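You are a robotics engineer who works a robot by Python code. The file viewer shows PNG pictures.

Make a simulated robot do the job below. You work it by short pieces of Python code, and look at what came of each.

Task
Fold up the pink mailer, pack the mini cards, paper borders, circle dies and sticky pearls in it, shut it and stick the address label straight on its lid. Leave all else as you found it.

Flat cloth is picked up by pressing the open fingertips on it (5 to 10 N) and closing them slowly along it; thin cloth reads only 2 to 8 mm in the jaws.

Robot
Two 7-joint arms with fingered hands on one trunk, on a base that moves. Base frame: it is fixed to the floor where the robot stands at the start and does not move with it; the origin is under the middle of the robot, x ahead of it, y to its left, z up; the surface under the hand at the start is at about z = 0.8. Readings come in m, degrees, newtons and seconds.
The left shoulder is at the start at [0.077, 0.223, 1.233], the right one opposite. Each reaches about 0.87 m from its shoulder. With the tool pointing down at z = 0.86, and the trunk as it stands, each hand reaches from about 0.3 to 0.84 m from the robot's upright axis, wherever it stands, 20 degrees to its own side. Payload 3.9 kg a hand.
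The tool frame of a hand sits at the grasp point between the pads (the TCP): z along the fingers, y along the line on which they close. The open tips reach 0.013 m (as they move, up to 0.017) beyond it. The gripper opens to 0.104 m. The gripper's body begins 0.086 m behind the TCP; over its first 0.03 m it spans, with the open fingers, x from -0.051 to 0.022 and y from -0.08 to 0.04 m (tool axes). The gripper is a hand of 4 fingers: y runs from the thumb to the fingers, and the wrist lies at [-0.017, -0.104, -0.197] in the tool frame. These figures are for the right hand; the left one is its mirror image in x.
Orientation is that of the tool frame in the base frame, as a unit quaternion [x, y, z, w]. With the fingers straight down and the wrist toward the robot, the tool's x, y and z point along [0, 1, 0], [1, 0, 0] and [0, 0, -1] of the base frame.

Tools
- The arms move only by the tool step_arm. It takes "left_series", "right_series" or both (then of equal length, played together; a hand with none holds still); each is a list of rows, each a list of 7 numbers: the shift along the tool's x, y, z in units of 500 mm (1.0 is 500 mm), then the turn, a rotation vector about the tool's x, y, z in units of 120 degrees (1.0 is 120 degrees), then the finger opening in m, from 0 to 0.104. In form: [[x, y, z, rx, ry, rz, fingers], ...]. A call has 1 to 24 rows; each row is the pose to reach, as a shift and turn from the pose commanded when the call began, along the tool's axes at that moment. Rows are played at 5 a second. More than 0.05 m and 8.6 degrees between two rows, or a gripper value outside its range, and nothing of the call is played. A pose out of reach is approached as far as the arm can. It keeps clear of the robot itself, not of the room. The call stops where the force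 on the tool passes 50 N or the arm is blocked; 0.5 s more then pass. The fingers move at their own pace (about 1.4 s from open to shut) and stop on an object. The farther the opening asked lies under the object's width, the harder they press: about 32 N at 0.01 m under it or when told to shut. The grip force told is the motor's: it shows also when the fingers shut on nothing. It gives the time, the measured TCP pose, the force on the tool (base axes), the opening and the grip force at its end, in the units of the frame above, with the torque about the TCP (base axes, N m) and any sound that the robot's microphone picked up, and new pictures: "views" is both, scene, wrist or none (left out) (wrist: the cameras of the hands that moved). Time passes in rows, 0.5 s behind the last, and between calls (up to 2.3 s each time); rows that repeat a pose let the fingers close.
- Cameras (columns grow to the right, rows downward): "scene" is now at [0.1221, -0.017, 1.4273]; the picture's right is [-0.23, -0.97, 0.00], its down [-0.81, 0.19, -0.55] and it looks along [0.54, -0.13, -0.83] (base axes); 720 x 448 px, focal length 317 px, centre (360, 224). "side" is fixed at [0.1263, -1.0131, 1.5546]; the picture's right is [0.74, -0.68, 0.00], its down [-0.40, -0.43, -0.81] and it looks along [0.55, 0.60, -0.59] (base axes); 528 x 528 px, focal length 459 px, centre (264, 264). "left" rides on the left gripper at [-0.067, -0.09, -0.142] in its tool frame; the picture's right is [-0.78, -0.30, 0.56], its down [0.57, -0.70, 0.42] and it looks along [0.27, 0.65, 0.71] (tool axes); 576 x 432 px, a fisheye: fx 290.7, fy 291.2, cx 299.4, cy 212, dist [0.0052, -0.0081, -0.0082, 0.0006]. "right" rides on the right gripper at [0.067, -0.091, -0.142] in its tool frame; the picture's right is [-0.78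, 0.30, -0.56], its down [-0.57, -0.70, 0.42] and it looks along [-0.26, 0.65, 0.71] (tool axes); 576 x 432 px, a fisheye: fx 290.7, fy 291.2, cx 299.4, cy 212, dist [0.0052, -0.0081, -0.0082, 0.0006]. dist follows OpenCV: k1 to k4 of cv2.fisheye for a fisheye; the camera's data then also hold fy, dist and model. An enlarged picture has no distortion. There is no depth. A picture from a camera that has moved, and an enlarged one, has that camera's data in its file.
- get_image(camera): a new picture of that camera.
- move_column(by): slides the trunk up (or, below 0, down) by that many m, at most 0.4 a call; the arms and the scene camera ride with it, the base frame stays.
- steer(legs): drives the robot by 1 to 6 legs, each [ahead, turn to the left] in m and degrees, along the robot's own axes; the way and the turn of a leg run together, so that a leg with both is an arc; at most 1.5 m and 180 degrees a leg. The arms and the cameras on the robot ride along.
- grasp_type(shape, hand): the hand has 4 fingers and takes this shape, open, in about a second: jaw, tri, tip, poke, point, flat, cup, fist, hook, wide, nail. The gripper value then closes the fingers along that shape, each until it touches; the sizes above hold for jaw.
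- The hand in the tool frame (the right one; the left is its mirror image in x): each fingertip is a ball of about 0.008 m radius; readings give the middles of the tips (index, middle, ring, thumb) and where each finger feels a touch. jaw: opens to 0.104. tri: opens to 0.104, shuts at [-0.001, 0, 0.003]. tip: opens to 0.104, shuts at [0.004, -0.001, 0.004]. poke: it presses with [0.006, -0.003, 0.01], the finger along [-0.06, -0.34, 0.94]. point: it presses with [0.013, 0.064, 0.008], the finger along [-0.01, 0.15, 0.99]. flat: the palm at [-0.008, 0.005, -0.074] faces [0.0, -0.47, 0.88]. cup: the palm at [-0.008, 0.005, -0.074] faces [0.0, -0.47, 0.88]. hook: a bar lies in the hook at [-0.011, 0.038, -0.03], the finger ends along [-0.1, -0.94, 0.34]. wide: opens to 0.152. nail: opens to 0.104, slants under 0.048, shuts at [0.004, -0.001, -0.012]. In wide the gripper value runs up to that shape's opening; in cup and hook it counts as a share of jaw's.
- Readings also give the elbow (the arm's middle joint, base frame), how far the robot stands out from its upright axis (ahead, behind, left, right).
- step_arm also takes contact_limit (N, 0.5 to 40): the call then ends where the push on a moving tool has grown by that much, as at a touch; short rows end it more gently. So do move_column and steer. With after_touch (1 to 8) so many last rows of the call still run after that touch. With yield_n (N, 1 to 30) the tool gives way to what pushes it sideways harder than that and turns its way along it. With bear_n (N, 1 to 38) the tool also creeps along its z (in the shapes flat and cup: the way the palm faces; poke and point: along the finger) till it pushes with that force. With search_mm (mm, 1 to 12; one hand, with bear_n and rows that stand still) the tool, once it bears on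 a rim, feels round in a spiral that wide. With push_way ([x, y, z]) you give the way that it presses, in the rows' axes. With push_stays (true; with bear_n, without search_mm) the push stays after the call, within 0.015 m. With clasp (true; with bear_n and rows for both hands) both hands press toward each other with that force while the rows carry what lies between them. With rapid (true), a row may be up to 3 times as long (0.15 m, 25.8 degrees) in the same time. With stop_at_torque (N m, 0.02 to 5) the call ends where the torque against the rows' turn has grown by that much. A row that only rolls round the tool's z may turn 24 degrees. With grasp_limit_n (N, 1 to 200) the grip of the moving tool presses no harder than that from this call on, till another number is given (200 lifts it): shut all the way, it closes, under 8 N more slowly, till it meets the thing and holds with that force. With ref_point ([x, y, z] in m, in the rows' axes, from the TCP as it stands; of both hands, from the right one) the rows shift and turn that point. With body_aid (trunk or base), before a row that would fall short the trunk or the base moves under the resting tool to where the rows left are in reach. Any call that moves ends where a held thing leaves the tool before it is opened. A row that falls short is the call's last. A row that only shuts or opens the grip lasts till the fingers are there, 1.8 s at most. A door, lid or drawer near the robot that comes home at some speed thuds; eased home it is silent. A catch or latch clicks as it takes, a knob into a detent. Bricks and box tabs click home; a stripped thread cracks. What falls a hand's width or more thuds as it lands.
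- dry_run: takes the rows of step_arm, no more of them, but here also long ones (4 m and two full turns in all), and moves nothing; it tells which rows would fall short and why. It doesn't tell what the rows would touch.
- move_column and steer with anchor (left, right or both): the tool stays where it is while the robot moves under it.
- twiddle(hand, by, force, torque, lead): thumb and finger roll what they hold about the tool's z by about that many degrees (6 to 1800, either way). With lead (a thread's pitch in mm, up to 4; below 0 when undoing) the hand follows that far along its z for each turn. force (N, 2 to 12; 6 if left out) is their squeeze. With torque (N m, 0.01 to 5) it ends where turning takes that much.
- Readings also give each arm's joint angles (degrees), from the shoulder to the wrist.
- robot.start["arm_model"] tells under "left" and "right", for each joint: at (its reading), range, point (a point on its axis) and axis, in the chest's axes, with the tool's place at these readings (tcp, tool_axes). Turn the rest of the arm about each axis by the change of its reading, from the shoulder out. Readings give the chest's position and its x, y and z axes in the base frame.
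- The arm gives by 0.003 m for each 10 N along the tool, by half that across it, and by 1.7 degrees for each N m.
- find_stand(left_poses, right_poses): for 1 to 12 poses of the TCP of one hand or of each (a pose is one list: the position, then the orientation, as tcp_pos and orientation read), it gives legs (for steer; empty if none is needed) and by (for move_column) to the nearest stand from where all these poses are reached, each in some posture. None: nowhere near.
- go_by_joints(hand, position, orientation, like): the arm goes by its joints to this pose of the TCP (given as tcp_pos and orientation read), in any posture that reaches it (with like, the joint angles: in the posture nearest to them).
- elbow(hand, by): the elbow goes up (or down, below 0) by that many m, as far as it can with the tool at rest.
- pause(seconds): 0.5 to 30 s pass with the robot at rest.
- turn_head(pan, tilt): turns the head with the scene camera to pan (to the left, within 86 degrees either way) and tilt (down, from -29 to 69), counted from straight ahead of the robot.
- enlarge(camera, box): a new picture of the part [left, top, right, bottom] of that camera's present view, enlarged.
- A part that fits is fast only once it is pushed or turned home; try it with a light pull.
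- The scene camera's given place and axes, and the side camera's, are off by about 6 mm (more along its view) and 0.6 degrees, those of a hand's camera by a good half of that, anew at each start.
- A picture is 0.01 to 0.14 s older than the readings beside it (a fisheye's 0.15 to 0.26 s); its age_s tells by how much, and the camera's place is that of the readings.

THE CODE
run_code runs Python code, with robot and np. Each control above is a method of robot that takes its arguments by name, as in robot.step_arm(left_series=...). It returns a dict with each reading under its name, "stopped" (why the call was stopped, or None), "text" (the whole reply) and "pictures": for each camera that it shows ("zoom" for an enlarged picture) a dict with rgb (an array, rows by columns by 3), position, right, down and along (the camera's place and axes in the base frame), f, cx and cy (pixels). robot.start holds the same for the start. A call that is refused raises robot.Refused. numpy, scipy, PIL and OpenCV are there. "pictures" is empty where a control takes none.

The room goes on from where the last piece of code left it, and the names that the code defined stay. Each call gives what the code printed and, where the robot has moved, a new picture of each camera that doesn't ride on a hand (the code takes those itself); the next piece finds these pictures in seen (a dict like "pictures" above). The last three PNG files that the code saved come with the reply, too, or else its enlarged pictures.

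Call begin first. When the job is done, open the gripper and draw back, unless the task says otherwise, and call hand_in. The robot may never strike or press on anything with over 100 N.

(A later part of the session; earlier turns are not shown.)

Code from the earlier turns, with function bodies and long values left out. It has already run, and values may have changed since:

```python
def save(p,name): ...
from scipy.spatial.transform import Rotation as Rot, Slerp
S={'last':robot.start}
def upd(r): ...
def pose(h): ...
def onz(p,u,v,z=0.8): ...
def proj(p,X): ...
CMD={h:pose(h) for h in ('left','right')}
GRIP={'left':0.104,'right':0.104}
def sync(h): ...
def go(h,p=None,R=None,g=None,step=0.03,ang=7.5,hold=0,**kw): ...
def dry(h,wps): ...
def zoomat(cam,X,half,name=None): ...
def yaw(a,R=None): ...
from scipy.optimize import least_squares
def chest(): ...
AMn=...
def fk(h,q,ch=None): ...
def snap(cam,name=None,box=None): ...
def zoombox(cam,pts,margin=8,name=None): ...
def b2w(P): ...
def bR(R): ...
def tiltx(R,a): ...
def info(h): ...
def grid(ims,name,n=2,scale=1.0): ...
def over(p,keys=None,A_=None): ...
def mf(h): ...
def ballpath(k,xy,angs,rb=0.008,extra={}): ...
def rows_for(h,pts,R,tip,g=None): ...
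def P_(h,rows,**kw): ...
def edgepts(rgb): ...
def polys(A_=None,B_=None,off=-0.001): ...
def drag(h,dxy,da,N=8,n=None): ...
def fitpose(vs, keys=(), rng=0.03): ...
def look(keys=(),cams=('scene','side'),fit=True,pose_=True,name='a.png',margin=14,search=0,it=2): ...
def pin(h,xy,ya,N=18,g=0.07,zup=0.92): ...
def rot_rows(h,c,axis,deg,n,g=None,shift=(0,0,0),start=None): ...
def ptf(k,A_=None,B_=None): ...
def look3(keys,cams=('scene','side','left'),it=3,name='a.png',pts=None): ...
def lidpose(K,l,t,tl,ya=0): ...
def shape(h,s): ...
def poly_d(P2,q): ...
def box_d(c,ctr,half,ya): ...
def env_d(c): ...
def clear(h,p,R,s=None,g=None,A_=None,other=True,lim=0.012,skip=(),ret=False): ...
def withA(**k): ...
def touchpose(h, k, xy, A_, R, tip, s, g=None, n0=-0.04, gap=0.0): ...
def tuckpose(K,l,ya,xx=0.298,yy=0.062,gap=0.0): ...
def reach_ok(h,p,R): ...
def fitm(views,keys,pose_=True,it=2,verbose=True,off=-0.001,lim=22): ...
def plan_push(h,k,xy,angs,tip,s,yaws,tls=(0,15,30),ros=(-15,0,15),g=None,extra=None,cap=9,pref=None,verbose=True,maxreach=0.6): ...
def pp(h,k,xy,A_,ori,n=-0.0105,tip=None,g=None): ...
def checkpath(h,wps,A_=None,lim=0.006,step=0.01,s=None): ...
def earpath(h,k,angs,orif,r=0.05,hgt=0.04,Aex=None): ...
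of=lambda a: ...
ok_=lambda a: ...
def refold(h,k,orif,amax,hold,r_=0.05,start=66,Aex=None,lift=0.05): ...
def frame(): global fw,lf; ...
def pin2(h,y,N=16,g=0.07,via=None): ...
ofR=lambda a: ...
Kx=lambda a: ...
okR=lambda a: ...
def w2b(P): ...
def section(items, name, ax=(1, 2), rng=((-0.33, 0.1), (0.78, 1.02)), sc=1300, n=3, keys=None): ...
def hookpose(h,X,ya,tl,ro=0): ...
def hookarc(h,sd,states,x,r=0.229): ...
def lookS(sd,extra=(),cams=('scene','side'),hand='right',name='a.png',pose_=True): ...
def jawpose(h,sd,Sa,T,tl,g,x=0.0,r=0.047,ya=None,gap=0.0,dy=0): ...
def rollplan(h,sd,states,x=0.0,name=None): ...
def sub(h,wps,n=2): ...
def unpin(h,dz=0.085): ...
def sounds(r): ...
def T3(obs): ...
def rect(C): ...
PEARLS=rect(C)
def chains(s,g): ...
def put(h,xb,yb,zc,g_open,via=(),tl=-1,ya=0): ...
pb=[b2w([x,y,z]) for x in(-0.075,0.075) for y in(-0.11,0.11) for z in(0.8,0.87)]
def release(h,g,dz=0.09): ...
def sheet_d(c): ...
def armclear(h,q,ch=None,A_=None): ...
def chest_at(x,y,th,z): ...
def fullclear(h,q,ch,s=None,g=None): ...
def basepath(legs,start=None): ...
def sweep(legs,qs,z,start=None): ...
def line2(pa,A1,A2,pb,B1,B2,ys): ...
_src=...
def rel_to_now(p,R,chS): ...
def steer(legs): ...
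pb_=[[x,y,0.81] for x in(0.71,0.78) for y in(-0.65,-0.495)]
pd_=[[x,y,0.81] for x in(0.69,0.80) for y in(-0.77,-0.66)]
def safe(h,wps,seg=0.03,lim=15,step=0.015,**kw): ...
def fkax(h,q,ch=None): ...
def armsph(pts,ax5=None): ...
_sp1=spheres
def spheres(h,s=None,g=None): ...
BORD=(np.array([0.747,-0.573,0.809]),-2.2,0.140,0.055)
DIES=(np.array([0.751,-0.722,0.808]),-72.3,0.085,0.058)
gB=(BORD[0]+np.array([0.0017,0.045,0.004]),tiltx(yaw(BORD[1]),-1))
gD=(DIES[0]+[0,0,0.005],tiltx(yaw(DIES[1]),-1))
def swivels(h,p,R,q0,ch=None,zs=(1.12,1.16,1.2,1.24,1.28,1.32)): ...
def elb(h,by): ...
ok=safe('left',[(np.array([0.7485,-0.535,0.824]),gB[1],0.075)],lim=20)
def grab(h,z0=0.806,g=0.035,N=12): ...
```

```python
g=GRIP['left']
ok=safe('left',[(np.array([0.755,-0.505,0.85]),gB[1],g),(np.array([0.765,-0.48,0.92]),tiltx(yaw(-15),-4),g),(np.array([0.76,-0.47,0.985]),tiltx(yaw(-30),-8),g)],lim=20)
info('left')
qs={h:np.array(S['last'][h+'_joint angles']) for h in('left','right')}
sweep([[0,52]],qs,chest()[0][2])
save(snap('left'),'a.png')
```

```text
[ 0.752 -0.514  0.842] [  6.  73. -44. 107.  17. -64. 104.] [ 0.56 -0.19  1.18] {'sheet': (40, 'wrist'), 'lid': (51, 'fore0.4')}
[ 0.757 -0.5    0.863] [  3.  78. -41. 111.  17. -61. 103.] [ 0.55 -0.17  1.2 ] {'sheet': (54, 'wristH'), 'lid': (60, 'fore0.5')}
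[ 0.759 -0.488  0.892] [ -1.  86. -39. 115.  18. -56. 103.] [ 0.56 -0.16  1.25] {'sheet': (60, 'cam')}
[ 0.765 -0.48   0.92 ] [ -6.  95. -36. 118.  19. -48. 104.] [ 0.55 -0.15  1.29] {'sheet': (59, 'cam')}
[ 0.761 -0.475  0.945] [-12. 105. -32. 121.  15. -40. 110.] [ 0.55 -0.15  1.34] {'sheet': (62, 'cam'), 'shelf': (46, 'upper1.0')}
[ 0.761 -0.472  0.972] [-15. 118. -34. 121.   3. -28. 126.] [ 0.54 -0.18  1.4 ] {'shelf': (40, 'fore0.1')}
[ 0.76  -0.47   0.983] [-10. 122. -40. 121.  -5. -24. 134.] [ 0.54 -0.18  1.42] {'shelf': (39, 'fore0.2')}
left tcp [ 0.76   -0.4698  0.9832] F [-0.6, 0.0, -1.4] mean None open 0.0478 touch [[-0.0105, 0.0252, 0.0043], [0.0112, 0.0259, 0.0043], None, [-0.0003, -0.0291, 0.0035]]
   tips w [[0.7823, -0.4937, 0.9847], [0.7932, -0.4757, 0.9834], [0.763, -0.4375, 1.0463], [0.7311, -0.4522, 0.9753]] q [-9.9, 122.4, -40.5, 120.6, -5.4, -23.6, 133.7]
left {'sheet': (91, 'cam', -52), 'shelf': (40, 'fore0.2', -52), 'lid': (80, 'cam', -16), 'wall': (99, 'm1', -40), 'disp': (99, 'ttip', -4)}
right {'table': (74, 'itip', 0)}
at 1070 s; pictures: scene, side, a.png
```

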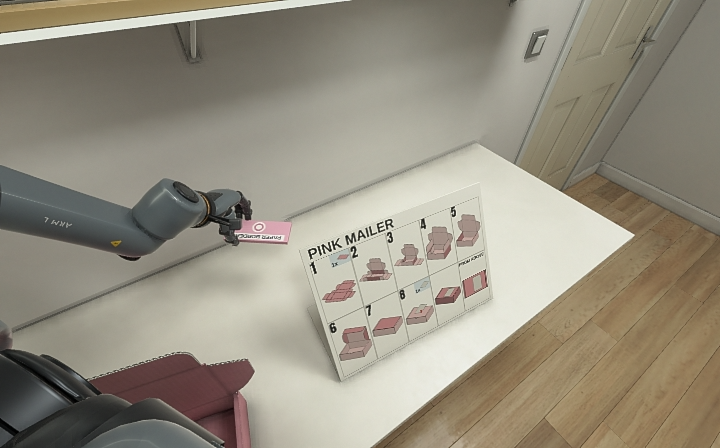

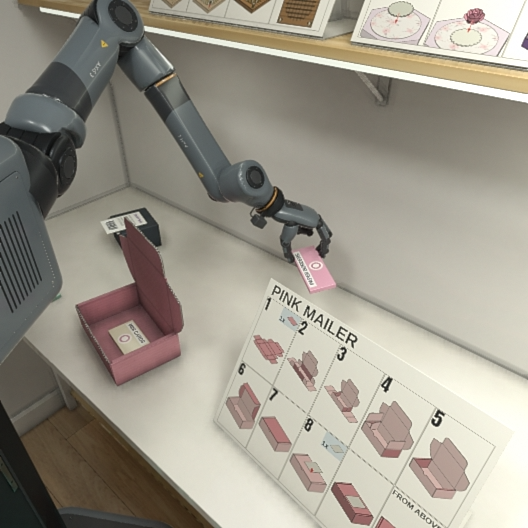

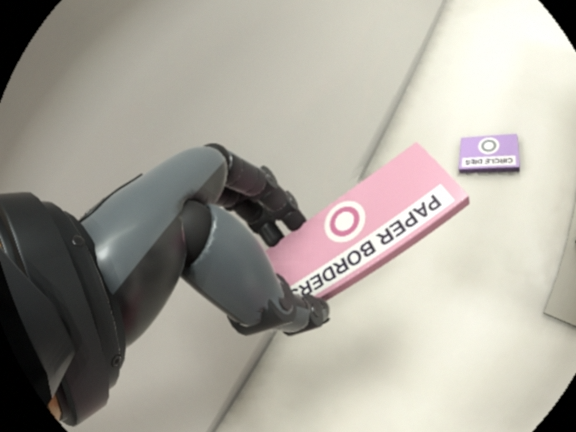

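```python
elb('left',-0.13)
qs={h:np.array(S['last'][h+'_joint angles']) for h in('left','right')}
sweep([[0,52]],qs,chest()[0][2]); qSweep=qs['left'].copy()
r=steer([[0,52]]); info('left')
r=upd(robot.turn_head(pan=15,tilt=65))
r=upd(robot.move_column(by=0.06)); sync('left'); sync('right'); print(r['chest position'])
vs=look(['K','F','lid'])
```

```text
elbow [0.5241, -0.1358, 1.363] [  92.  119. -138.  125.    7.  -30.  103.] None {'shelf': (64, 'fore0.1')}
left {'sheet': (92, 'cam', -52), 'shelf': (63, 'fore0.1', -52), 'lid': (54, 'plate', -28), 'wall': (98, 'm1', -40), 'disp': (100, 'ttip', -4)}
right {'table': (74, 'itip', 0)}
None [0.1013, -0.4008, 0.3] [0.0976, -0.4018, 1.2781] {}
left tcp [0.5578 0.0765 0.9833] F [-0.6, 0.7, -0.2] mean None open 0.0476 touch [[-0.0097, 0.0276, 0.0038], [0.011, 0.0275, 0.004], None, [0.0002, -0.0278, 0.003]]
   tips w [[0.5904, 0.0796, 0.9833], [0.5828, 0.0991, 0.9835], [0.5341, 0.0986, 1.0464], [0.5267, 0.0643, 0.9748]] q [91.6, 118.9, -137.3, 124.7, 6.6, -29.8, 102.7]
[0.0982, -0.4021, 1.3371]
fit med 0.73 mm o [ 0.4124 -0.2596] a -6.9 {'K': 91.8, 'F': 88.9, 'lid': -2.1}
at 1079 s; pictures: scene, side, a.png
```

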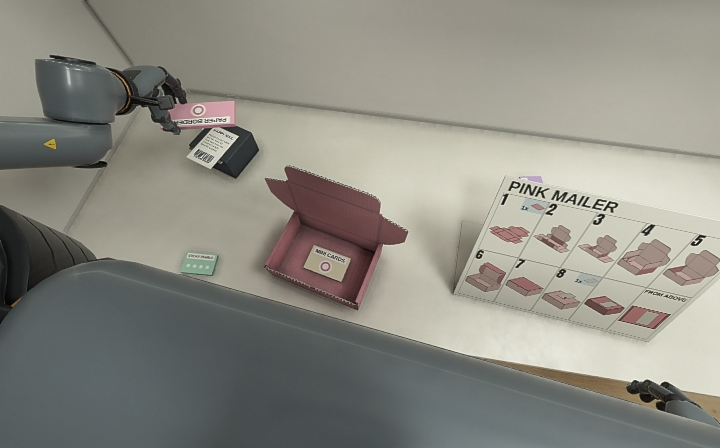

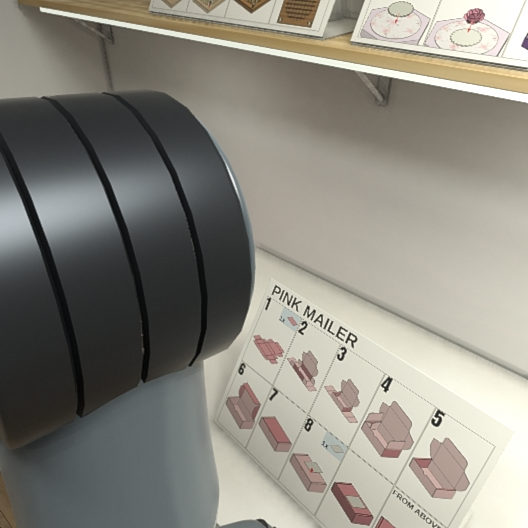

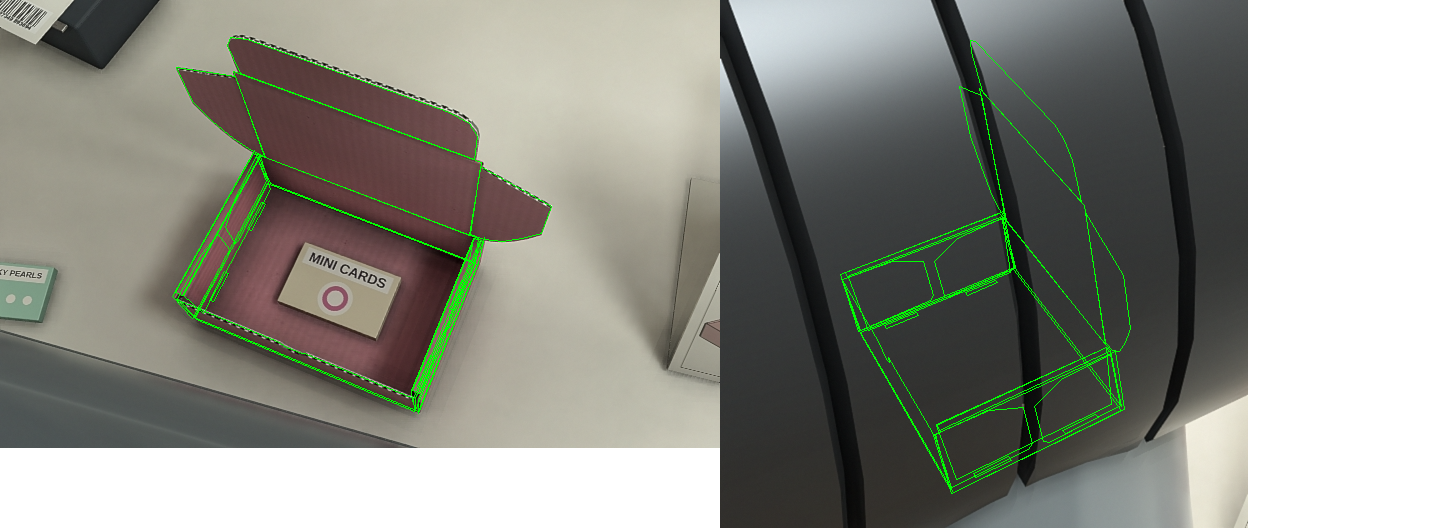

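```python
r=steer([[-0.10,0]]); info('left')
elb('right',-0.2)
g=GRIP['left']; p,R=CMD['left']
via=[(np.array([0.42,0.06,0.95]),tiltx(yaw(10),-2),g),(np.array([0.39,-0.06,0.92]),tiltx(yaw(0),-1),g)]
Rb=tiltx(bR(yaw(0)),-1)
print(dry('left',via+[(b2w([-0.01,0.038,0.905]),Rb),(b2w([0.002,0.038,0.82]),Rb)]))
ok=safe('left',via,seg=0.09,step=0.0225,lim=20)
vs=look(['K','F','lid'],name=None)
h_=zoombox('left',[pose('left')[0]+pose('left')[1].apply([x,y,0.006]) for x in(-0.115,0.035) for y in(-0.035,0.03)],6)
grid([over(vs[0]),over(vs[1]),h_['rgb']],'a.png')
```

```text
None [-0.0057, -0.402, 0.3] [-0.0069, -0.4019, 1.3379] {}
left tcp [0.4552 0.0766 1.0451] F [0.0, 0.1, -0.3] mean None open 0.0476 touch [[-0.0105, 0.0271, 0.0037], [0.01, 0.0266, 0.0043], None, [0.0014, -0.0278, 0.0036]]
   tips w [[0.4878, 0.0796, 1.0452], [0.4803, 0.0992, 1.0454], [0.4314, 0.0989, 1.1081], [0.4244, 0.0648, 1.0368]] q [92.5, 119.0, -138.1, 124.7, 6.6, -29.9, 102.5]
elbow [-0.0207, -0.8661, 1.467] [  54.  133. -146.  128.  -78.  -30.  166.] None {}
every row is in reach
left fingertips at the last pose, as now bent (base frame): [[0.451, -0.235, 0.815], [0.454, -0.215, 0.815], [0.42, -0.191, 0.883], [0.388, -0.217, 0.816]]
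[0.43  0.064 0.969] [  87.  110. -144.  114.  -21.  -18.  128.] [0.09 0.1  1.42] {}
[ 0.408 -0.001  0.934] [  72.  104. -134.  118.  -29.  -23.  132.] [0.12 0.1  1.4 ] {}
[ 0.394 -0.06   0.92 ] [  61.   99. -124.  123.  -27.  -30.  126.] [0.13 0.1  1.39] {}
fit med 1.48 mm o [ 0.412  -0.2602] a -6.8 {'K': 91.4, 'F': 89.1, 'lid': -1.5}
at 1085 s; pictures: scene, side, a.png
```

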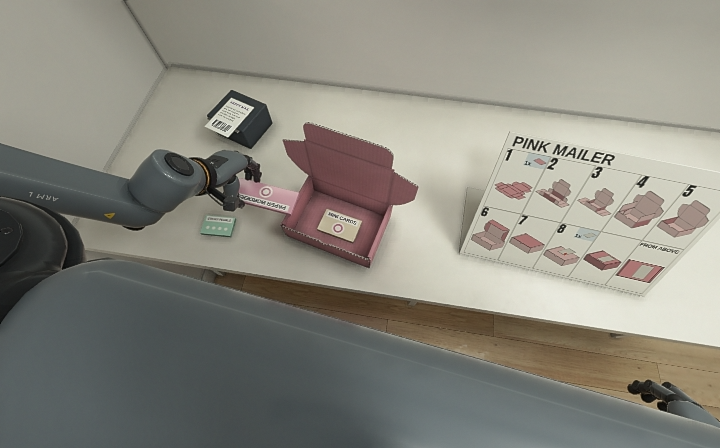

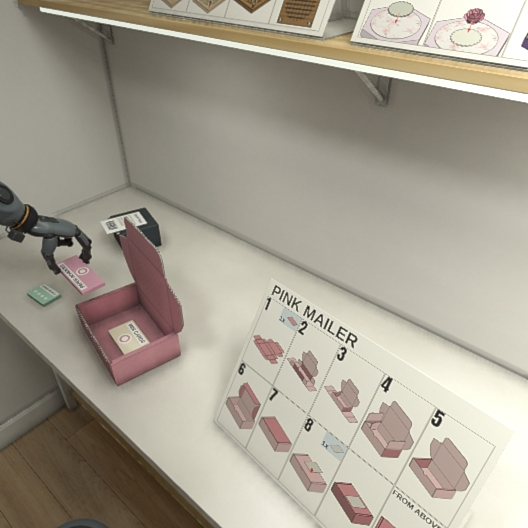

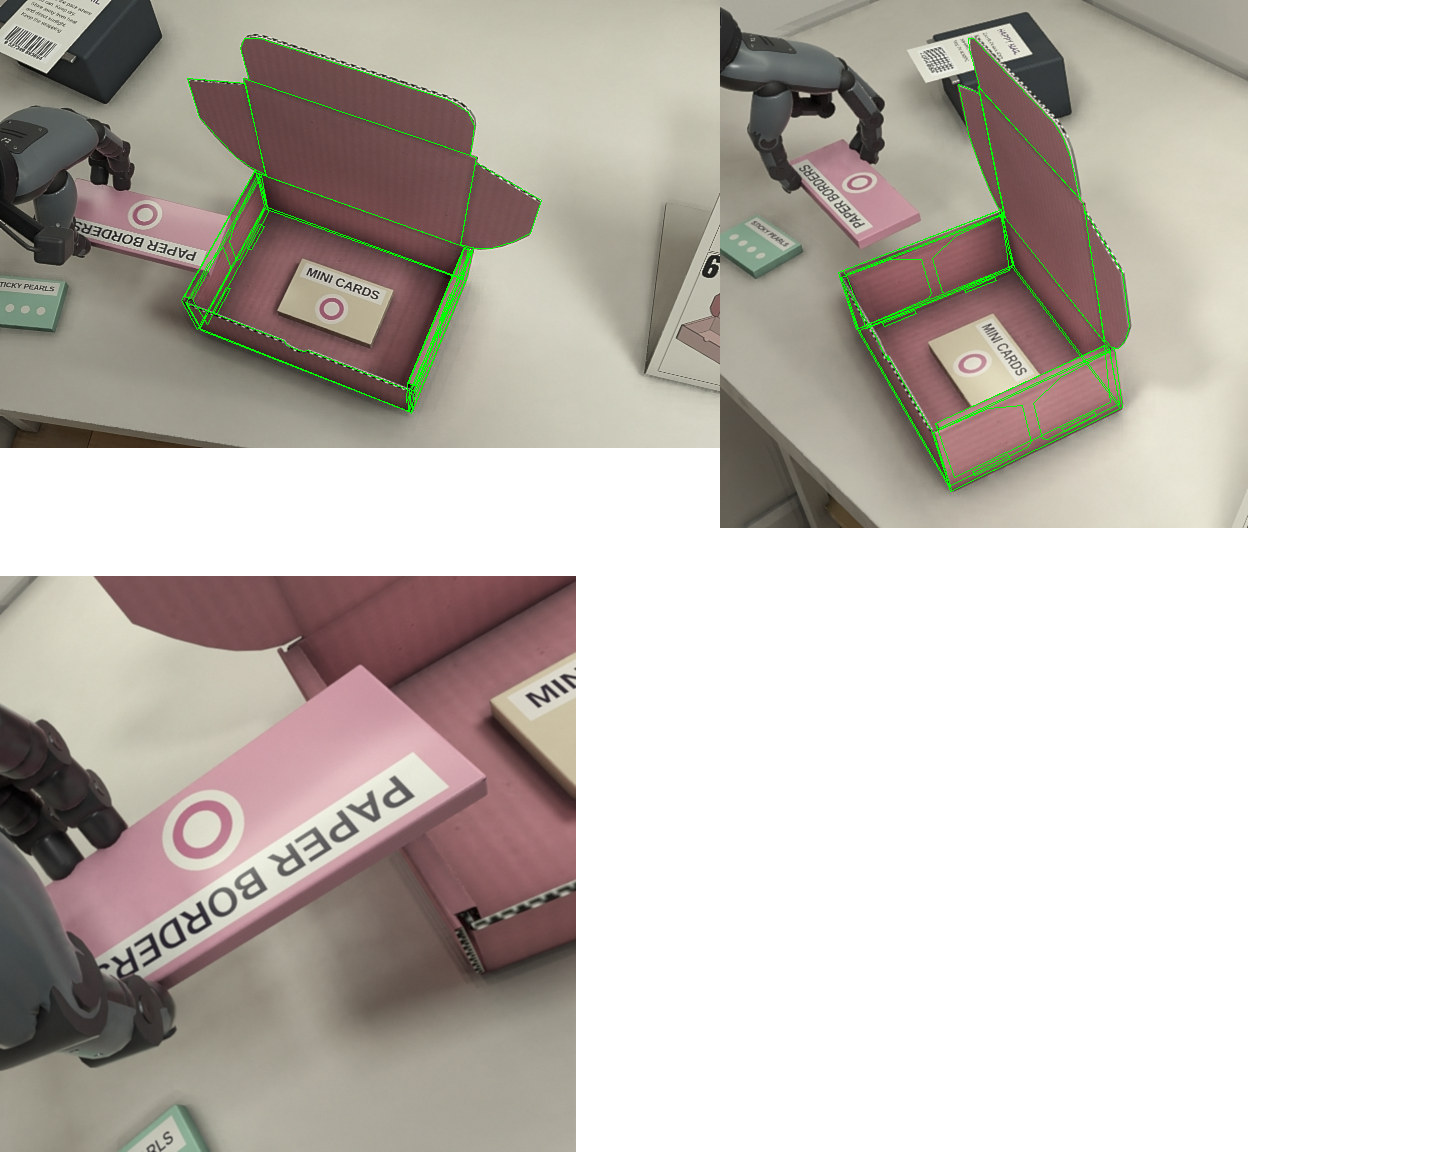

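```python
put('left',0.002,0.0385,0.8245,0.062)
z1=zoombox('left',pb,4)
release('left',0.062)
ok=safe('left',[(np.array([0.39,-0.06,0.93]),tiltx(yaw(0),-1),0.075)],seg=0.09,step=0.03)
vs=look(['K','F','lid'],name=None)
grid([z1['rgb'],zoombox('scene',pb,4)['rgb'],zoombox('side',pb,4)['rgb']],'a.png')
```

```text
clear {'lid': (4.1, 'm1'), 'K': (4.1, 'm1')} every row is in reach
left fingertips at the last pose, as now bent (base frame): [[0.452, -0.236, 0.828], [0.454, -0.215, 0.828], [0.419, -0.191, 0.895], [0.388, -0.218, 0.828]]
t 1087.6 stopped: None
  left p [0.4087, -0.221, 0.904] q [0.747, 0.665, 0.005, 0.005] F [-0.2, 0.7, -0.2] open 0.0471 grip 13.8
t 1090.9 stopped: None
  left p [0.4219, -0.2229, 0.8323] q [0.747, 0.665, 0.004, 0.006] F [0.5, -1.1, -0.8] open 0.047 grip 14.6
t 1092.3 stopped: stopped in row 4 (left hand): the force on the tool changed by as much as was asked; the commanded pose now lies on the row's line, as far along as the tool got
  left p [0.4218, -0.2218, 0.828] q [0.747, 0.665, 0.004, 0.006] F [0.0, 1.0, 1.2] open 0.047 grip 14.4
left tcp [ 0.4218 -0.2218  0.828 ] F [0.0, 1.0, 1.2] mean None open 0.047 touch [[-0.0101, 0.0269, 0.0045], [0.0112, 0.0271, 0.0037], None, [0.0001, -0.028, 0.0028]]
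   tips w [[0.4526, -0.2358, 0.8237], [0.4534, -0.2144, 0.8228], [0.4198, -0.1916, 0.8922], [0.3878, -0.2182, 0.8253]] q [55.2, 62.9, -119.0, 111.1, -15.6, -47.6, 123.4]
left tcp [ 0.4211 -0.222   0.8282] F [-0.9, 0.1, 0.3] mean [-0.21, 0.18, 0.16] open 0.0612 touch [None, [0.0113, 0.0678, -0.0359], None, None]
   tips w [[0.459, -0.2373, 0.8248], [0.4615, -0.2156, 0.8244], [0.4169, -0.1909, 0.8818], [0.3813, -0.2172, 0.8258]] q [55.2, 62.9, -119.0, 111.2, -15.6, -47.8, 123.4]
[ 0.398 -0.14   0.924] [  60.   90. -121.  129.  -18.  -41.  118.] [0.17 0.1  1.36] {'lid': (32, 'm1')}
[ 0.388 -0.061  0.929] [  55.  101. -118.  126.  -25.  -30.  122.] [0.12 0.11 1.4 ] {'lid': (68, 'i2')}
fit med 1.18 mm o [ 0.4128 -0.2602] a -7.1 {'K': 91.7, 'F': 89.0, 'lid': -1.8}
at 1098 s; pictures: scene, side, a.png
```

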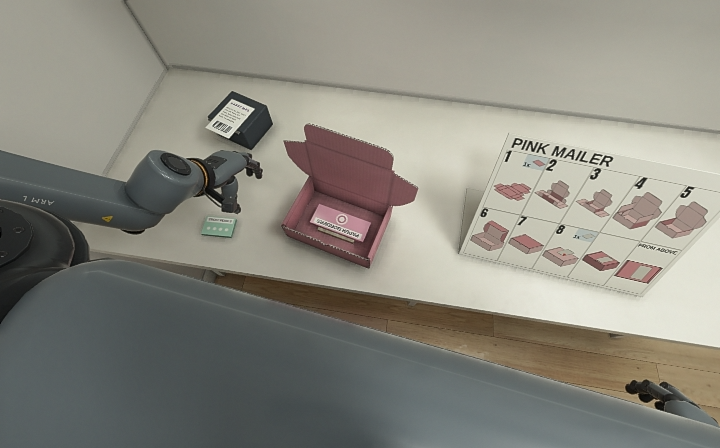

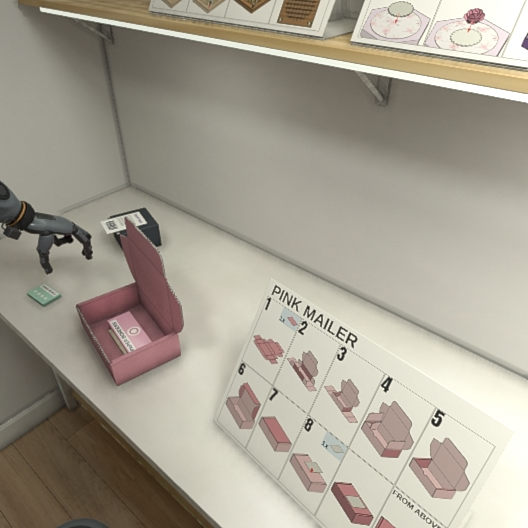

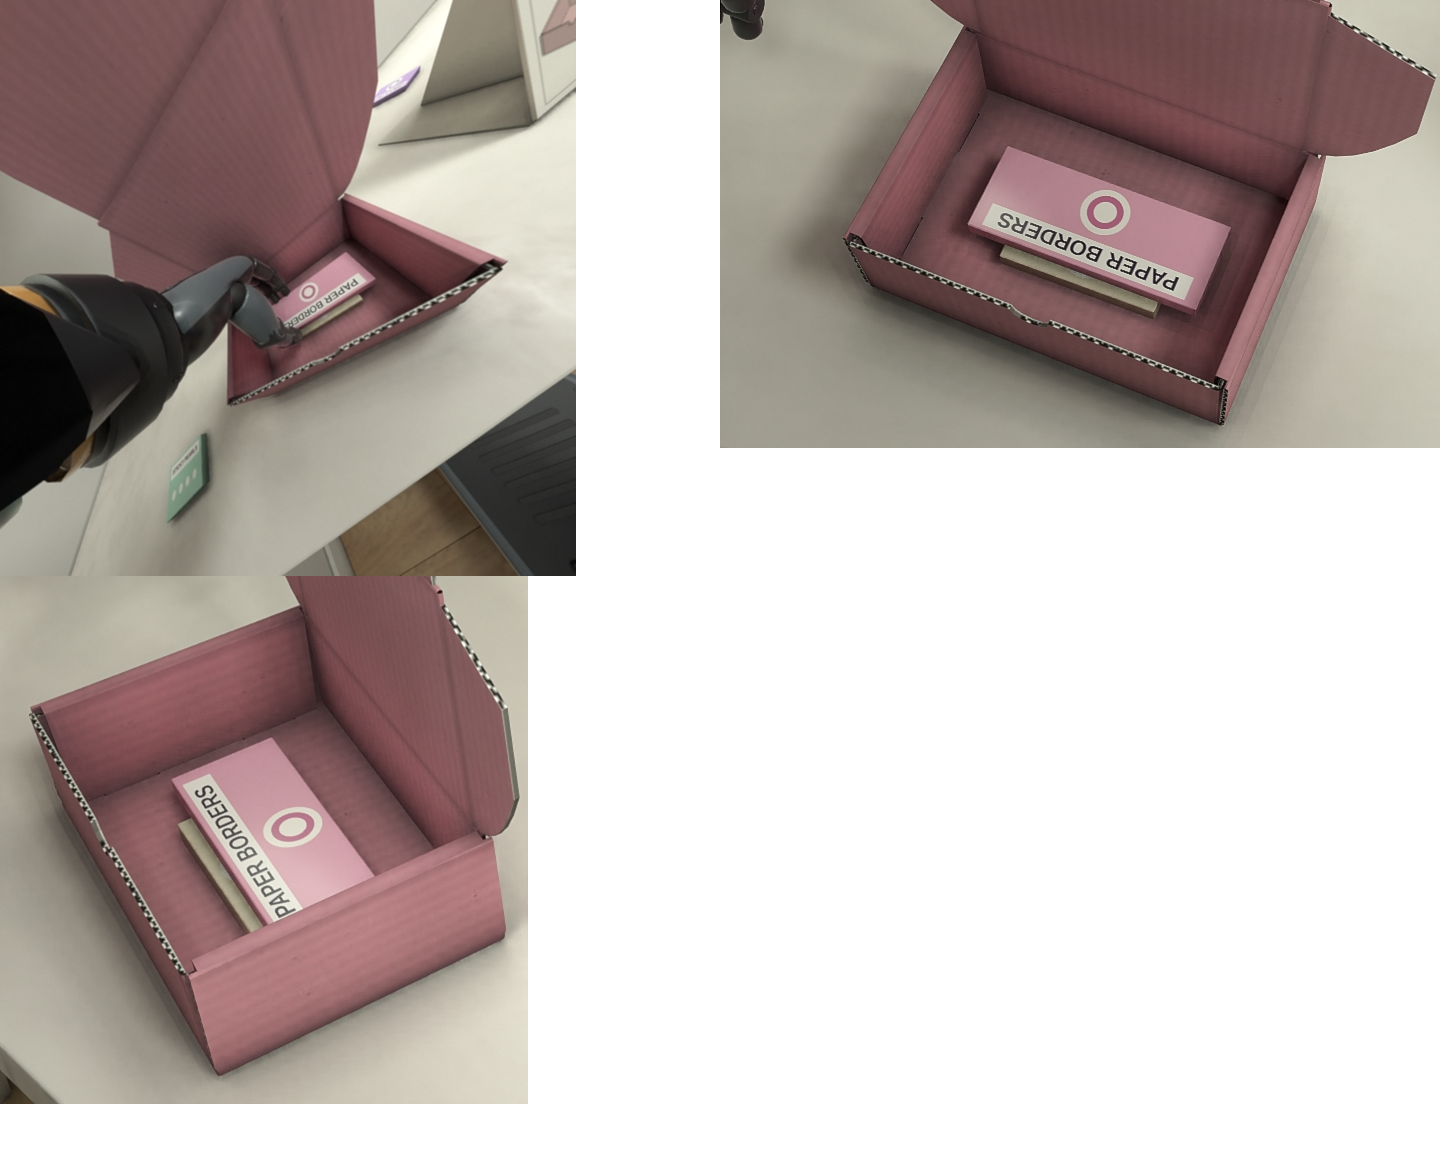

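```python
qC=np.array([-39.9,76.5,17.1,126.6,38.7,-38.8,46.3])
pC,RC,_=fk('left',qC,chest()); RC=Rot.from_matrix(RC); print(pC)
ok=safe('left',[(pC,RC,0.08)],seg=0.12,step=0.03)
q0=np.array(S['last']['left_joint angles'])
for t in np.linspace(0,1,7):
    q=q0+(qC-q0)*t; p_,R_,pts=fk('left',q,chest()); print(p_.round(3),pts[3].round(2),{k:v[0] for k,v in fullclear('left',q,chest()).items() if v[0]<120})
```

```text
[0.4675 0.0562 1.0749]
[0.436 0.006 1.013] [  59.  115. -112.  126.  -17.  -19.  117.] [0.07 0.1  1.43] {}
[0.468 0.054 1.077] [  63.  121. -107.  125.    2.  -15.  101.] [0.04 0.09 1.44] {}
[0.467 0.054 1.076] [0.04 0.09 1.45] {}
[0.496 0.011 1.066] [0.08 0.1  1.44] {}
[ 0.513 -0.037  1.053] [0.1  0.1  1.41] {'lid': 104}
[ 0.52  -0.069  1.047] [0.1  0.11 1.37] {'lid': 76}
[ 0.519 -0.067  1.05 ] [0.08 0.11 1.33] {'lid': 77}
[ 0.505 -0.024  1.059] [0.04 0.11 1.31] {'lid': 114}
[0.469 0.056 1.074] [-0.01  0.1   1.3 ] {}
at 1101 s; pictures: scene, side
```

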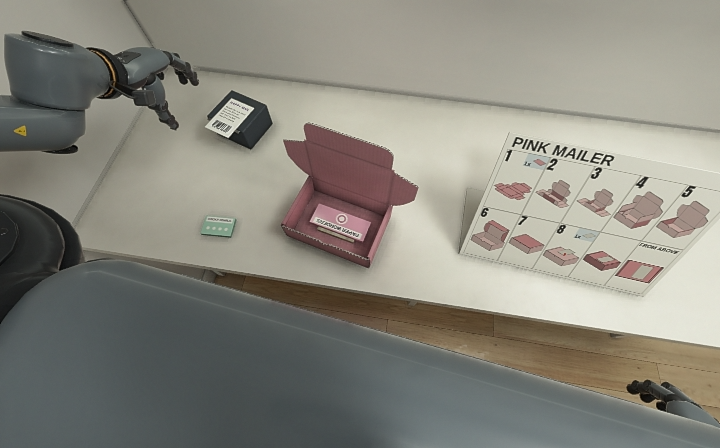

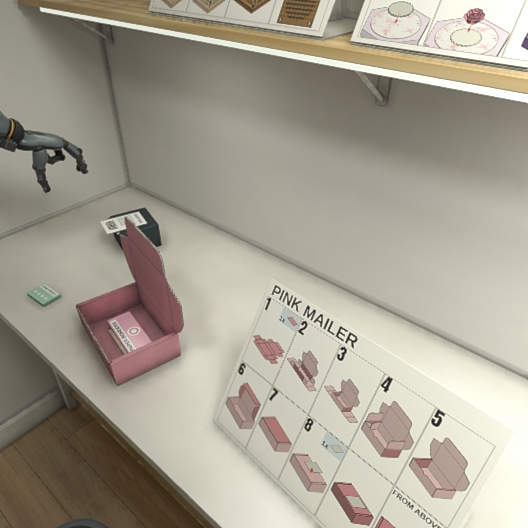

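```python
qs={h:np.array(S['last'][h+'_joint angles']) for h in('left','right')}
sweep([[0.104,0],[0,-52.3]],qs,1.28)
r=upd(robot.move_column(by=1.28-chest()[0][2])); sync('left'); sync('right')
r=steer([[0.104,0]])
qs={h:np.array(S['last'][h+'_joint angles']) for h in('left','right')}
sweep([[0,-52.3]],qs,chest()[0][2])
```

```text
left {'sheet': (113, 'cam', -52), 'shelf': (60, 'fore0.2', -52), 'lid': (87, 'plate', -28), 'wall': (103, 'm2', -36)}
right {'table': (75, 'itip', 0)}
None [0.1005, -0.4033, 0.5] [0.1009, -0.402, 1.281] {}
left {'sheet': (113, 'cam', -52), 'shelf': (59, 'fore0.2', -52), 'lid': (87, 'plate', -28), 'wall': (101, 'm2', -36)}
right {'table': (73, 'itip', 0)}
at 1104 s; pictures: scene, side
```

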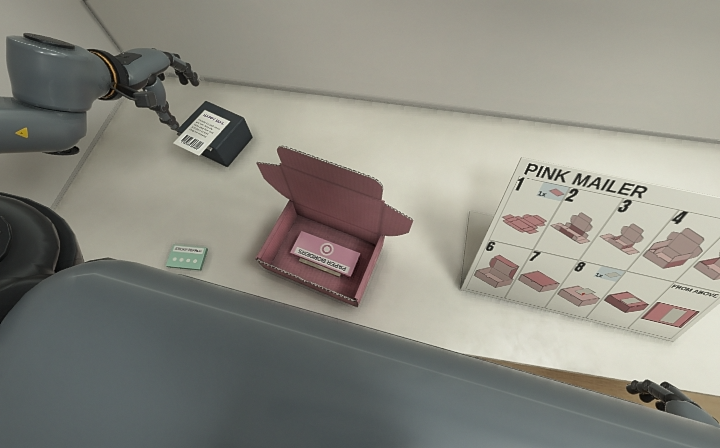

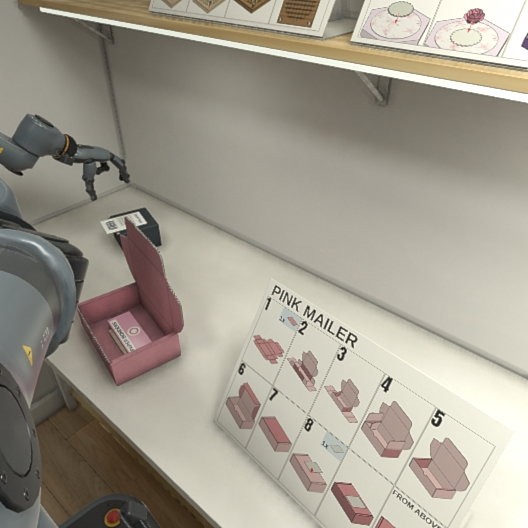

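```python
r=steer([[0,-53.5]])
r=upd(robot.turn_head(pan=25,tilt=45))
print(fullclear('left',S['last']['left_joint angles'],chest()))
ok=safe('left',[(np.array([0.76,-0.55,0.95]),tiltx(yaw(-55),-6),0.08),(np.array([0.765,-0.64,0.89]),tiltx(yaw(-68),-3),0.08)],lim=22)
d3=zoombox('left',pd_,8); save(d3,'a.png')
```

```text
None [0.1011, -0.3992, -53.4] [0.101, -0.4022, 1.2816] {}
{'sheet': (105, 'cam'), 'shelf': (53, 'fore0.2'), 'lid': (148, 'fore0.8'), 'lwall': (505, 'upper1.0'), 'table': (199, 'ttip'), 'wall': (133, 'm2')}
[ 0.752 -0.524  0.993] [  67.  116. -112.  120.   -3.  -13.  104.] [ 0.54 -0.16  1.38] {'shelf': (40, 'fore0.1')}
[ 0.756 -0.534  0.972] [  66.  110. -112.  114.   -6.  -11.  107.] [ 0.56 -0.18  1.37] {'shelf': (29, 'upper1.0')}
[ 0.759 -0.551  0.95 ] [  64.  105. -111.  109.   -8.   -8.  110.] [ 0.58 -0.2   1.35] {'sheet': (66, 'cam'), 'shelf': (19, 'upper1.0')}
HALT None ('shelf', (19, 'upper1.0'))
at 1110 s; pictures: scene, side, a.png
```

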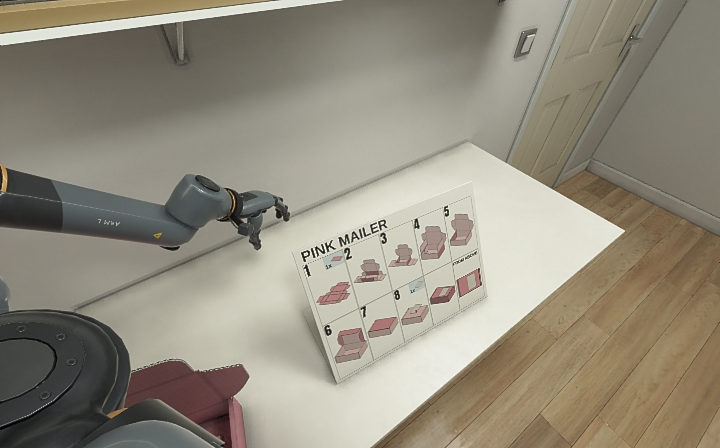

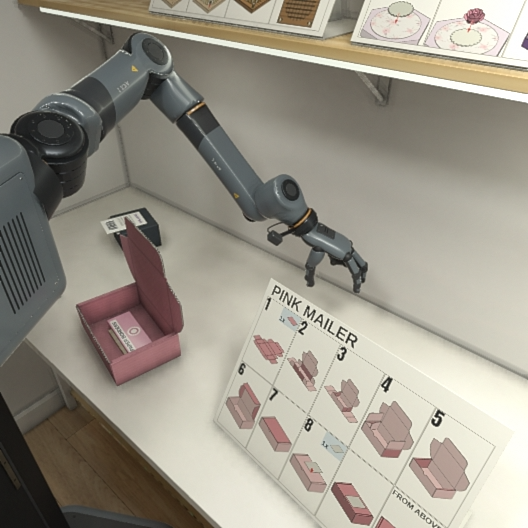

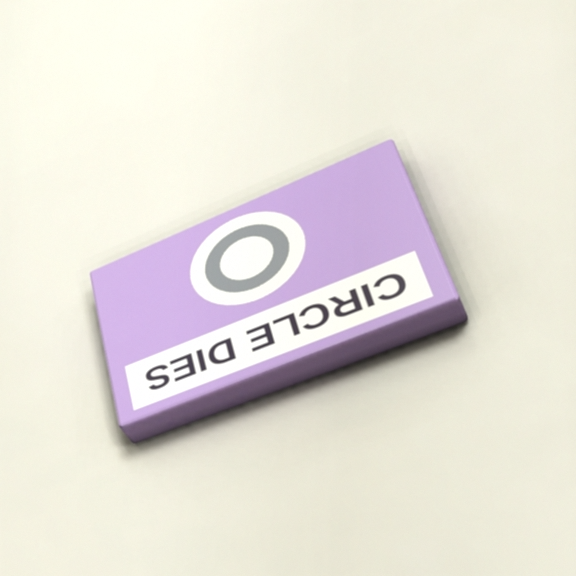

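```python
print(gD, DIES, PEARLS)
info('left'); info('right')
print(S['last']['text'])
```

```text
(array([ 0.751, -0.722,  0.813]), Rotation.from_matrix(array([[ 0.9527,  0.304 ,  0.0053],
                            [ 0.304 , -0.9525, -0.0166],
                            [ 0.    ,  0.0175, -0.9998]]))) (array([ 0.751, -0.722,  0.808]), -72.3, 0.085, 0.058) (array([0.3324, 0.0286, 0.8076]), np.float64(10.189848904543526), np.float64(0.07564416976523425), np.float64(0.04971935301729675))
left tcp [ 0.7594 -0.5509  0.9503] F [-0.2, -0.7, 0.7] mean None open 0.0783 touch None
   tips w [[0.7775, -0.5963, 0.9514], [0.7956, -0.5834, 0.9517], [0.7764, -0.5231, 1.0032], [0.7311, -0.5118, 0.9413]] q [64.2, 104.6, -110.6, 109.1, -8.5, -8.3, 109.7]
right tcp [-0.1495 -0.7892  0.8798] F [0.2, 0.4, -0.2] mean None open 0.0705 touch None
   tips w [[-0.1268, -0.8261, 0.8752], [-0.1461, -0.8339, 0.8756], [-0.1686, -0.8397, 0.8792], [-0.1627, -0.7481, 0.8768]] q [55.2, 132.5, -147.2, 127.6, -78.1, -30.8, 165.6]
clock: 1110.5
left_tcp_pos: [0.7594, -0.5509, 0.9503]
left_orientation: [0.952, 0.302, 0.019, 0.051]
left_contact_force: [-0.2, -0.7, 0.7]
left_wrist_torque: [-0.04, -0.02, 0.04]
left_opening: 0.0783
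left_grip_force: 0.1
left_shape: tri
left_fingertips: [[-0.0114, 0.0474, 0.004], [0.0108, 0.0473, 0.0038], [0.0302, -0.0071, -0.0538], [-0.0006, -0.0489, 0.0037]]
left_joint angles: [64.2, 104.6, -110.6, 109.1, -8.5, -8.3, 109.7]
left_elbow: [0.5764, -0.2004, 1.3519]
right_tcp_pos: [-0.1495, -0.7892, 0.8798]
right_orientation: [0.989, 0.15, -0.002, -0.002]
right_contact_force: [0.2, 0.4, -0.2]
right_wrist_torque: [0.01, 0.03, -0.01]
right_opening: 0.0705
right_grip_force: 0.0
right_shape: jaw
right_fingertips: [[0.0107, 0.042, 0.0044], [-0.01, 0.0437, 0.004], [-0.0332, 0.0426, 0.0005], [-0.0004, -0.0432, 0.0032]]
right_joint angles: [55.2, 132.5, -147.2, 127.6, -78.1, -30.8, 165.6]
right_elbow: [-0.2792, -0.6661, 1.4032]
left joints allow a turn about the tool's z of: [0.0, -130.0]
trunk travel left (down, up): [-0.734, 0.206]
robot x, y, heading: [0.1011, -0.3992, -53.4]
stands out: [0.583, 0.243, 0.566, 0.541]
chest position: [0.1011, -0.4022, 1.2816]
chest axes: [[0.5976, -0.8018, 0.0], [0.8018, 0.5976, 0.0], [0.0, 0.0, 1.0]]
head pan, tilt: [25.1, 45.0]
at 1110 s; pictures: none, as the robot has not moved
```

```python
r=elb('left',-0.10)
for z in (0.806,0.808,0.811):
    C=[onz(d3,u,v,z) for u,v in [(120,427),(91,273),(393,139),(460,296)]]
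    print(z,np.round(C,4).tolist(), np.mean(C,0).round(4))
print(d3['position'])
p=snap('left'); save(p,'l.png')
```

```text
elbow [0.5493, -0.1444, 1.2523] [-16.  87. -14. 115.  42. -28.  45.] None {'sheet': (67, 'cam')}
0.806 [[0.7826, -0.6839, 0.806], [0.7995, -0.7396, 0.806], [0.7173, -0.7647, 0.806], [0.7004, -0.7096, 0.806]] [ 0.75   -0.7244  0.806 ]
0.808 [[0.7816, -0.6825, 0.808], [0.7983, -0.7379, 0.808], [0.7167, -0.7627, 0.808], [0.6999, -0.7081, 0.808]] [ 0.7491 -0.7228  0.808 ]
0.811 [[0.78, -0.6805, 0.811], [0.7965, -0.7353, 0.811], [0.7158, -0.7599, 0.811], [0.6992, -0.7058, 0.811]] [ 0.7479 -0.7204  0.811 ]
[ 0.6358 -0.4972  1.0846]
at 1113 s; pictures: scene, side, l.png
```

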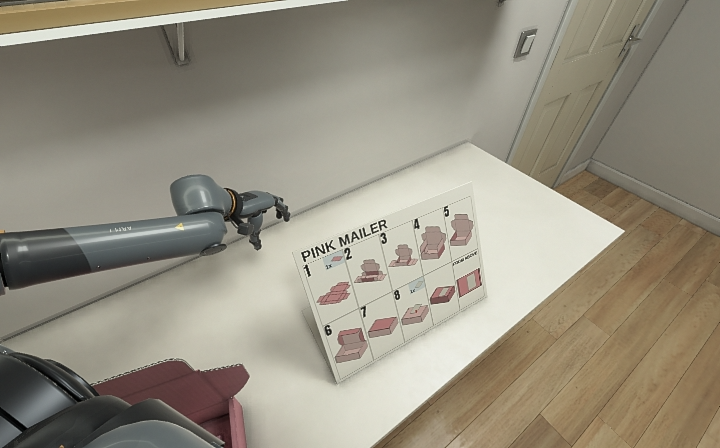

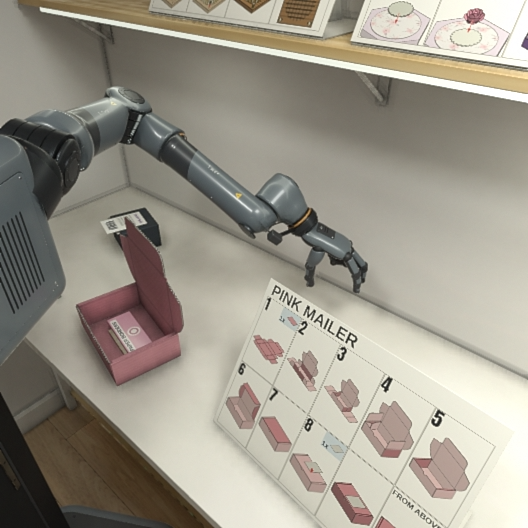

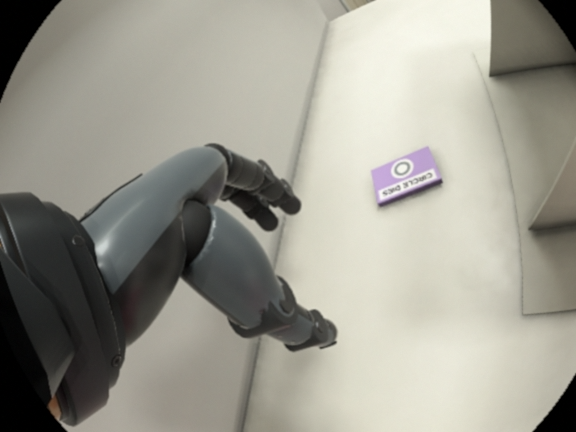

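```python
gD=(np.array([0.7495,-0.7225,0.813]),gD[1])
ok=safe('left',[(np.array([0.765,-0.64,0.89]),tiltx(yaw(-68),-3),0.08),(gD[0]+[0.002,0.012,0.03],gD[1],0.08)])
p=snap('left'); save(p,'l.png')
```

```text
[ 0.76  -0.573  0.934] [ -6.  83. -22. 111.  45. -29.  39.] [ 0.56 -0.16  1.24] {'sheet': (59, 'cam')}
[ 0.761 -0.596  0.92 ] [  3.  80. -29. 107.  50. -31.  32.] [ 0.57 -0.18  1.22] {'sheet': (59, 'cam')}
[ 0.763 -0.619  0.906] [ 10.  76. -34. 103.  54. -32.  24.] [ 0.58 -0.21  1.2 ] {'sheet': (55, 'plate')}
[ 0.765 -0.64   0.89 ] [ 16.  72. -38.  98.  58. -32.  17.] [ 0.58 -0.23  1.19] {'sheet': (54, 'plate')}
[ 0.76  -0.664  0.875] [ 20.  67. -41.  93.  58. -34.  14.] [ 0.58 -0.25  1.17] {'sheet': (52, 'plate')}
[ 0.757 -0.687  0.859] [ 24.  62. -43.  88.  57. -35.  12.] [ 0.58 -0.28  1.16] {'sheet': (40, 'fore0.8'), 'lid': (63, 'upper0.9')}
[ 0.751 -0.711  0.842] [ 28.  57. -46.  83.  58. -36.   9.] [ 0.58 -0.31  1.15] {'sheet': (29, 'fore0.7'), 'lid': (56, 'upper0.9')}
at 1119 s; pictures: scene, side, l.png
```

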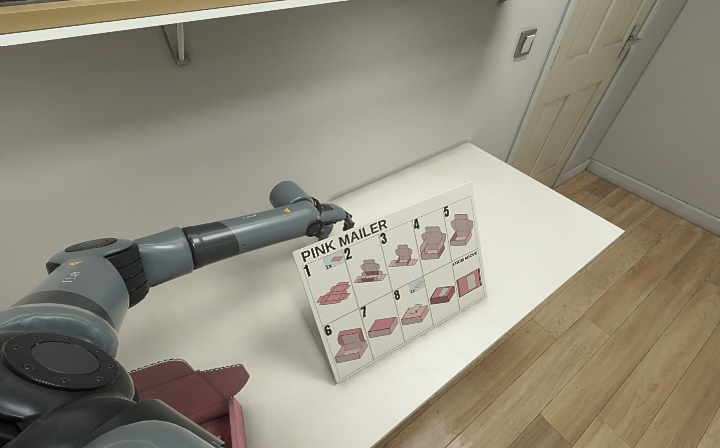

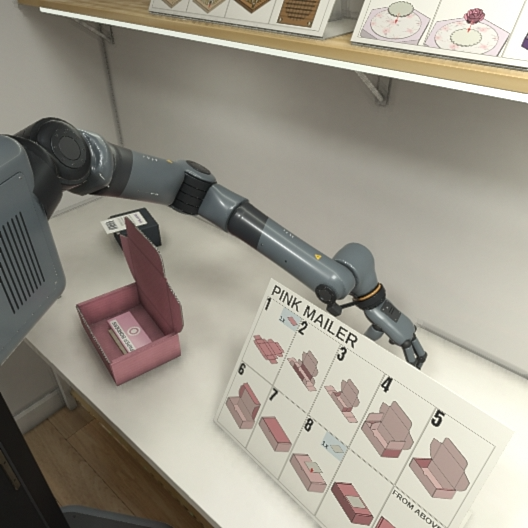

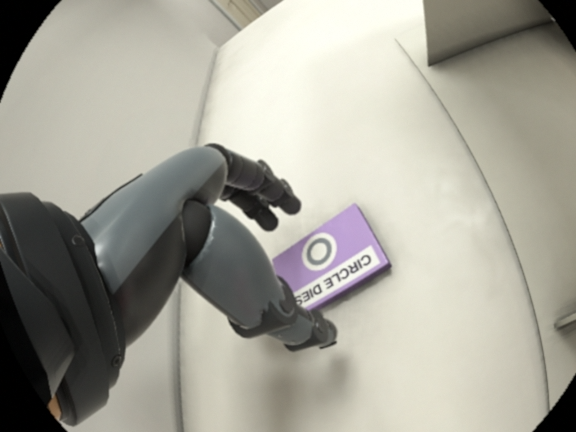

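```python
r=elb('left',0.075)
ok=safe('left',[(gD[0]+[0,0,0.02],gD[1],0.08)])
p=snap('left')
z=zoomat('left',np.array([0.7495,-0.7225,0.808]),0.065,'z.png')
def rectpts(c,ya,L,W):
    a=np.radians(ya); f=np.array([np.cos(a),np.sin(a),0]); l=np.array([-np.sin(a),np.cos(a),0])
    return [c+f*W/2+l*L/2,c+f*W/2-l*L/2,c-f*W/2-l*L/2,c-f*W/2+l*L/2]
print([np.round(proj(z,X)) for X in rectpts(np.array([0.7495,-0.7225,0.808]),-72.3,0.085,0.058)])
info('left')
```

```text
elbow [0.614, -0.3238, 1.2109] [ 47.  67. -78.  84.  62. -20.  26.] None {'sheet': (40, 'fore0.7'), 'table': (30, 'mtip')}
[ 0.748 -0.721  0.833] [ 46.  64. -78.  82.  60. -20.  26.] [ 0.61 -0.33  1.2 ] {'sheet': (34, 'fore0.7')}
Traceback (most recent call last):
  File "code183", line 4, in <module>
    z=zoomat('left',np.array([0.7495,-0.7225,0.808]),0.065,'z.png')
  File "code9", line 11, in zoomat
    return snap(cam,name,[int(u-hw),int(v-half),int(u+hw),int(v+half)])
  File "code24", line 4, in snap
    else: p=robot.enlarge(camera=cam,box=list(box))['pictures']['zoom']
            ~~~~~~~~~~~~~^^^^^^^^^^^^^^^^^^^^^^^^^^
Refused: the box must be [left, top, right, bottom]
at 1121 s; pictures: scene, side
```

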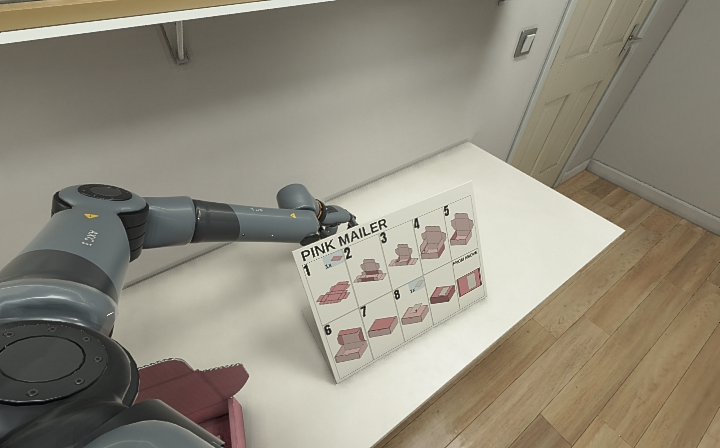

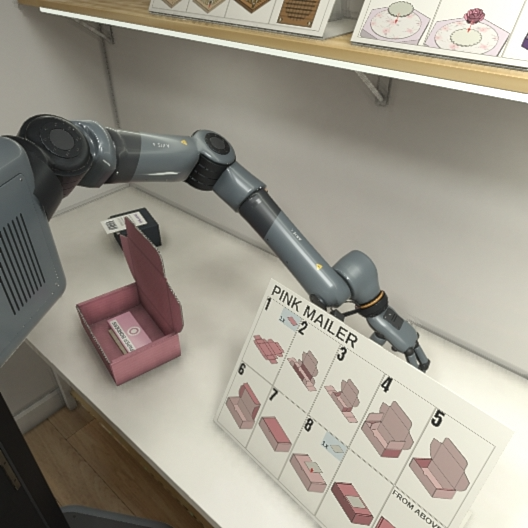

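```python
z=zoomat('left',np.array([0.7495,-0.7225,0.808]),85,'z.png')
def rectpts(c,ya,L,W):
    a=np.radians(ya); f=np.array([np.cos(a),np.sin(a),0]); l=np.array([-np.sin(a),np.cos(a),0])
    return [c+f*W/2+l*L/2,c+f*W/2-l*L/2,c-f*W/2-l*L/2,c-f*W/2+l*L/2]
print([np.round(proj(z,X)) for X in rectpts(np.array([0.7495,-0.7225,0.808]),-72.3,0.085,0.058)])
info('left')
```

```text
[array([156., 239.]), array([342., 110.]), array([425., 253.]), array([193., 391.])]
left tcp [ 0.7478 -0.7211  0.8332] F [1.2, -1.0, -0.3] mean None open 0.0783 touch None
   tips w [[0.7515, -0.7698, 0.8301], [0.7726, -0.7629, 0.8304], [0.7739, -0.7041, 0.8869], [0.7323, -0.6748, 0.8285]] q [46.2, 64.0, -77.5, 81.6, 59.6, -20.2, 26.5]
at 1121 s; pictures: z.png
```

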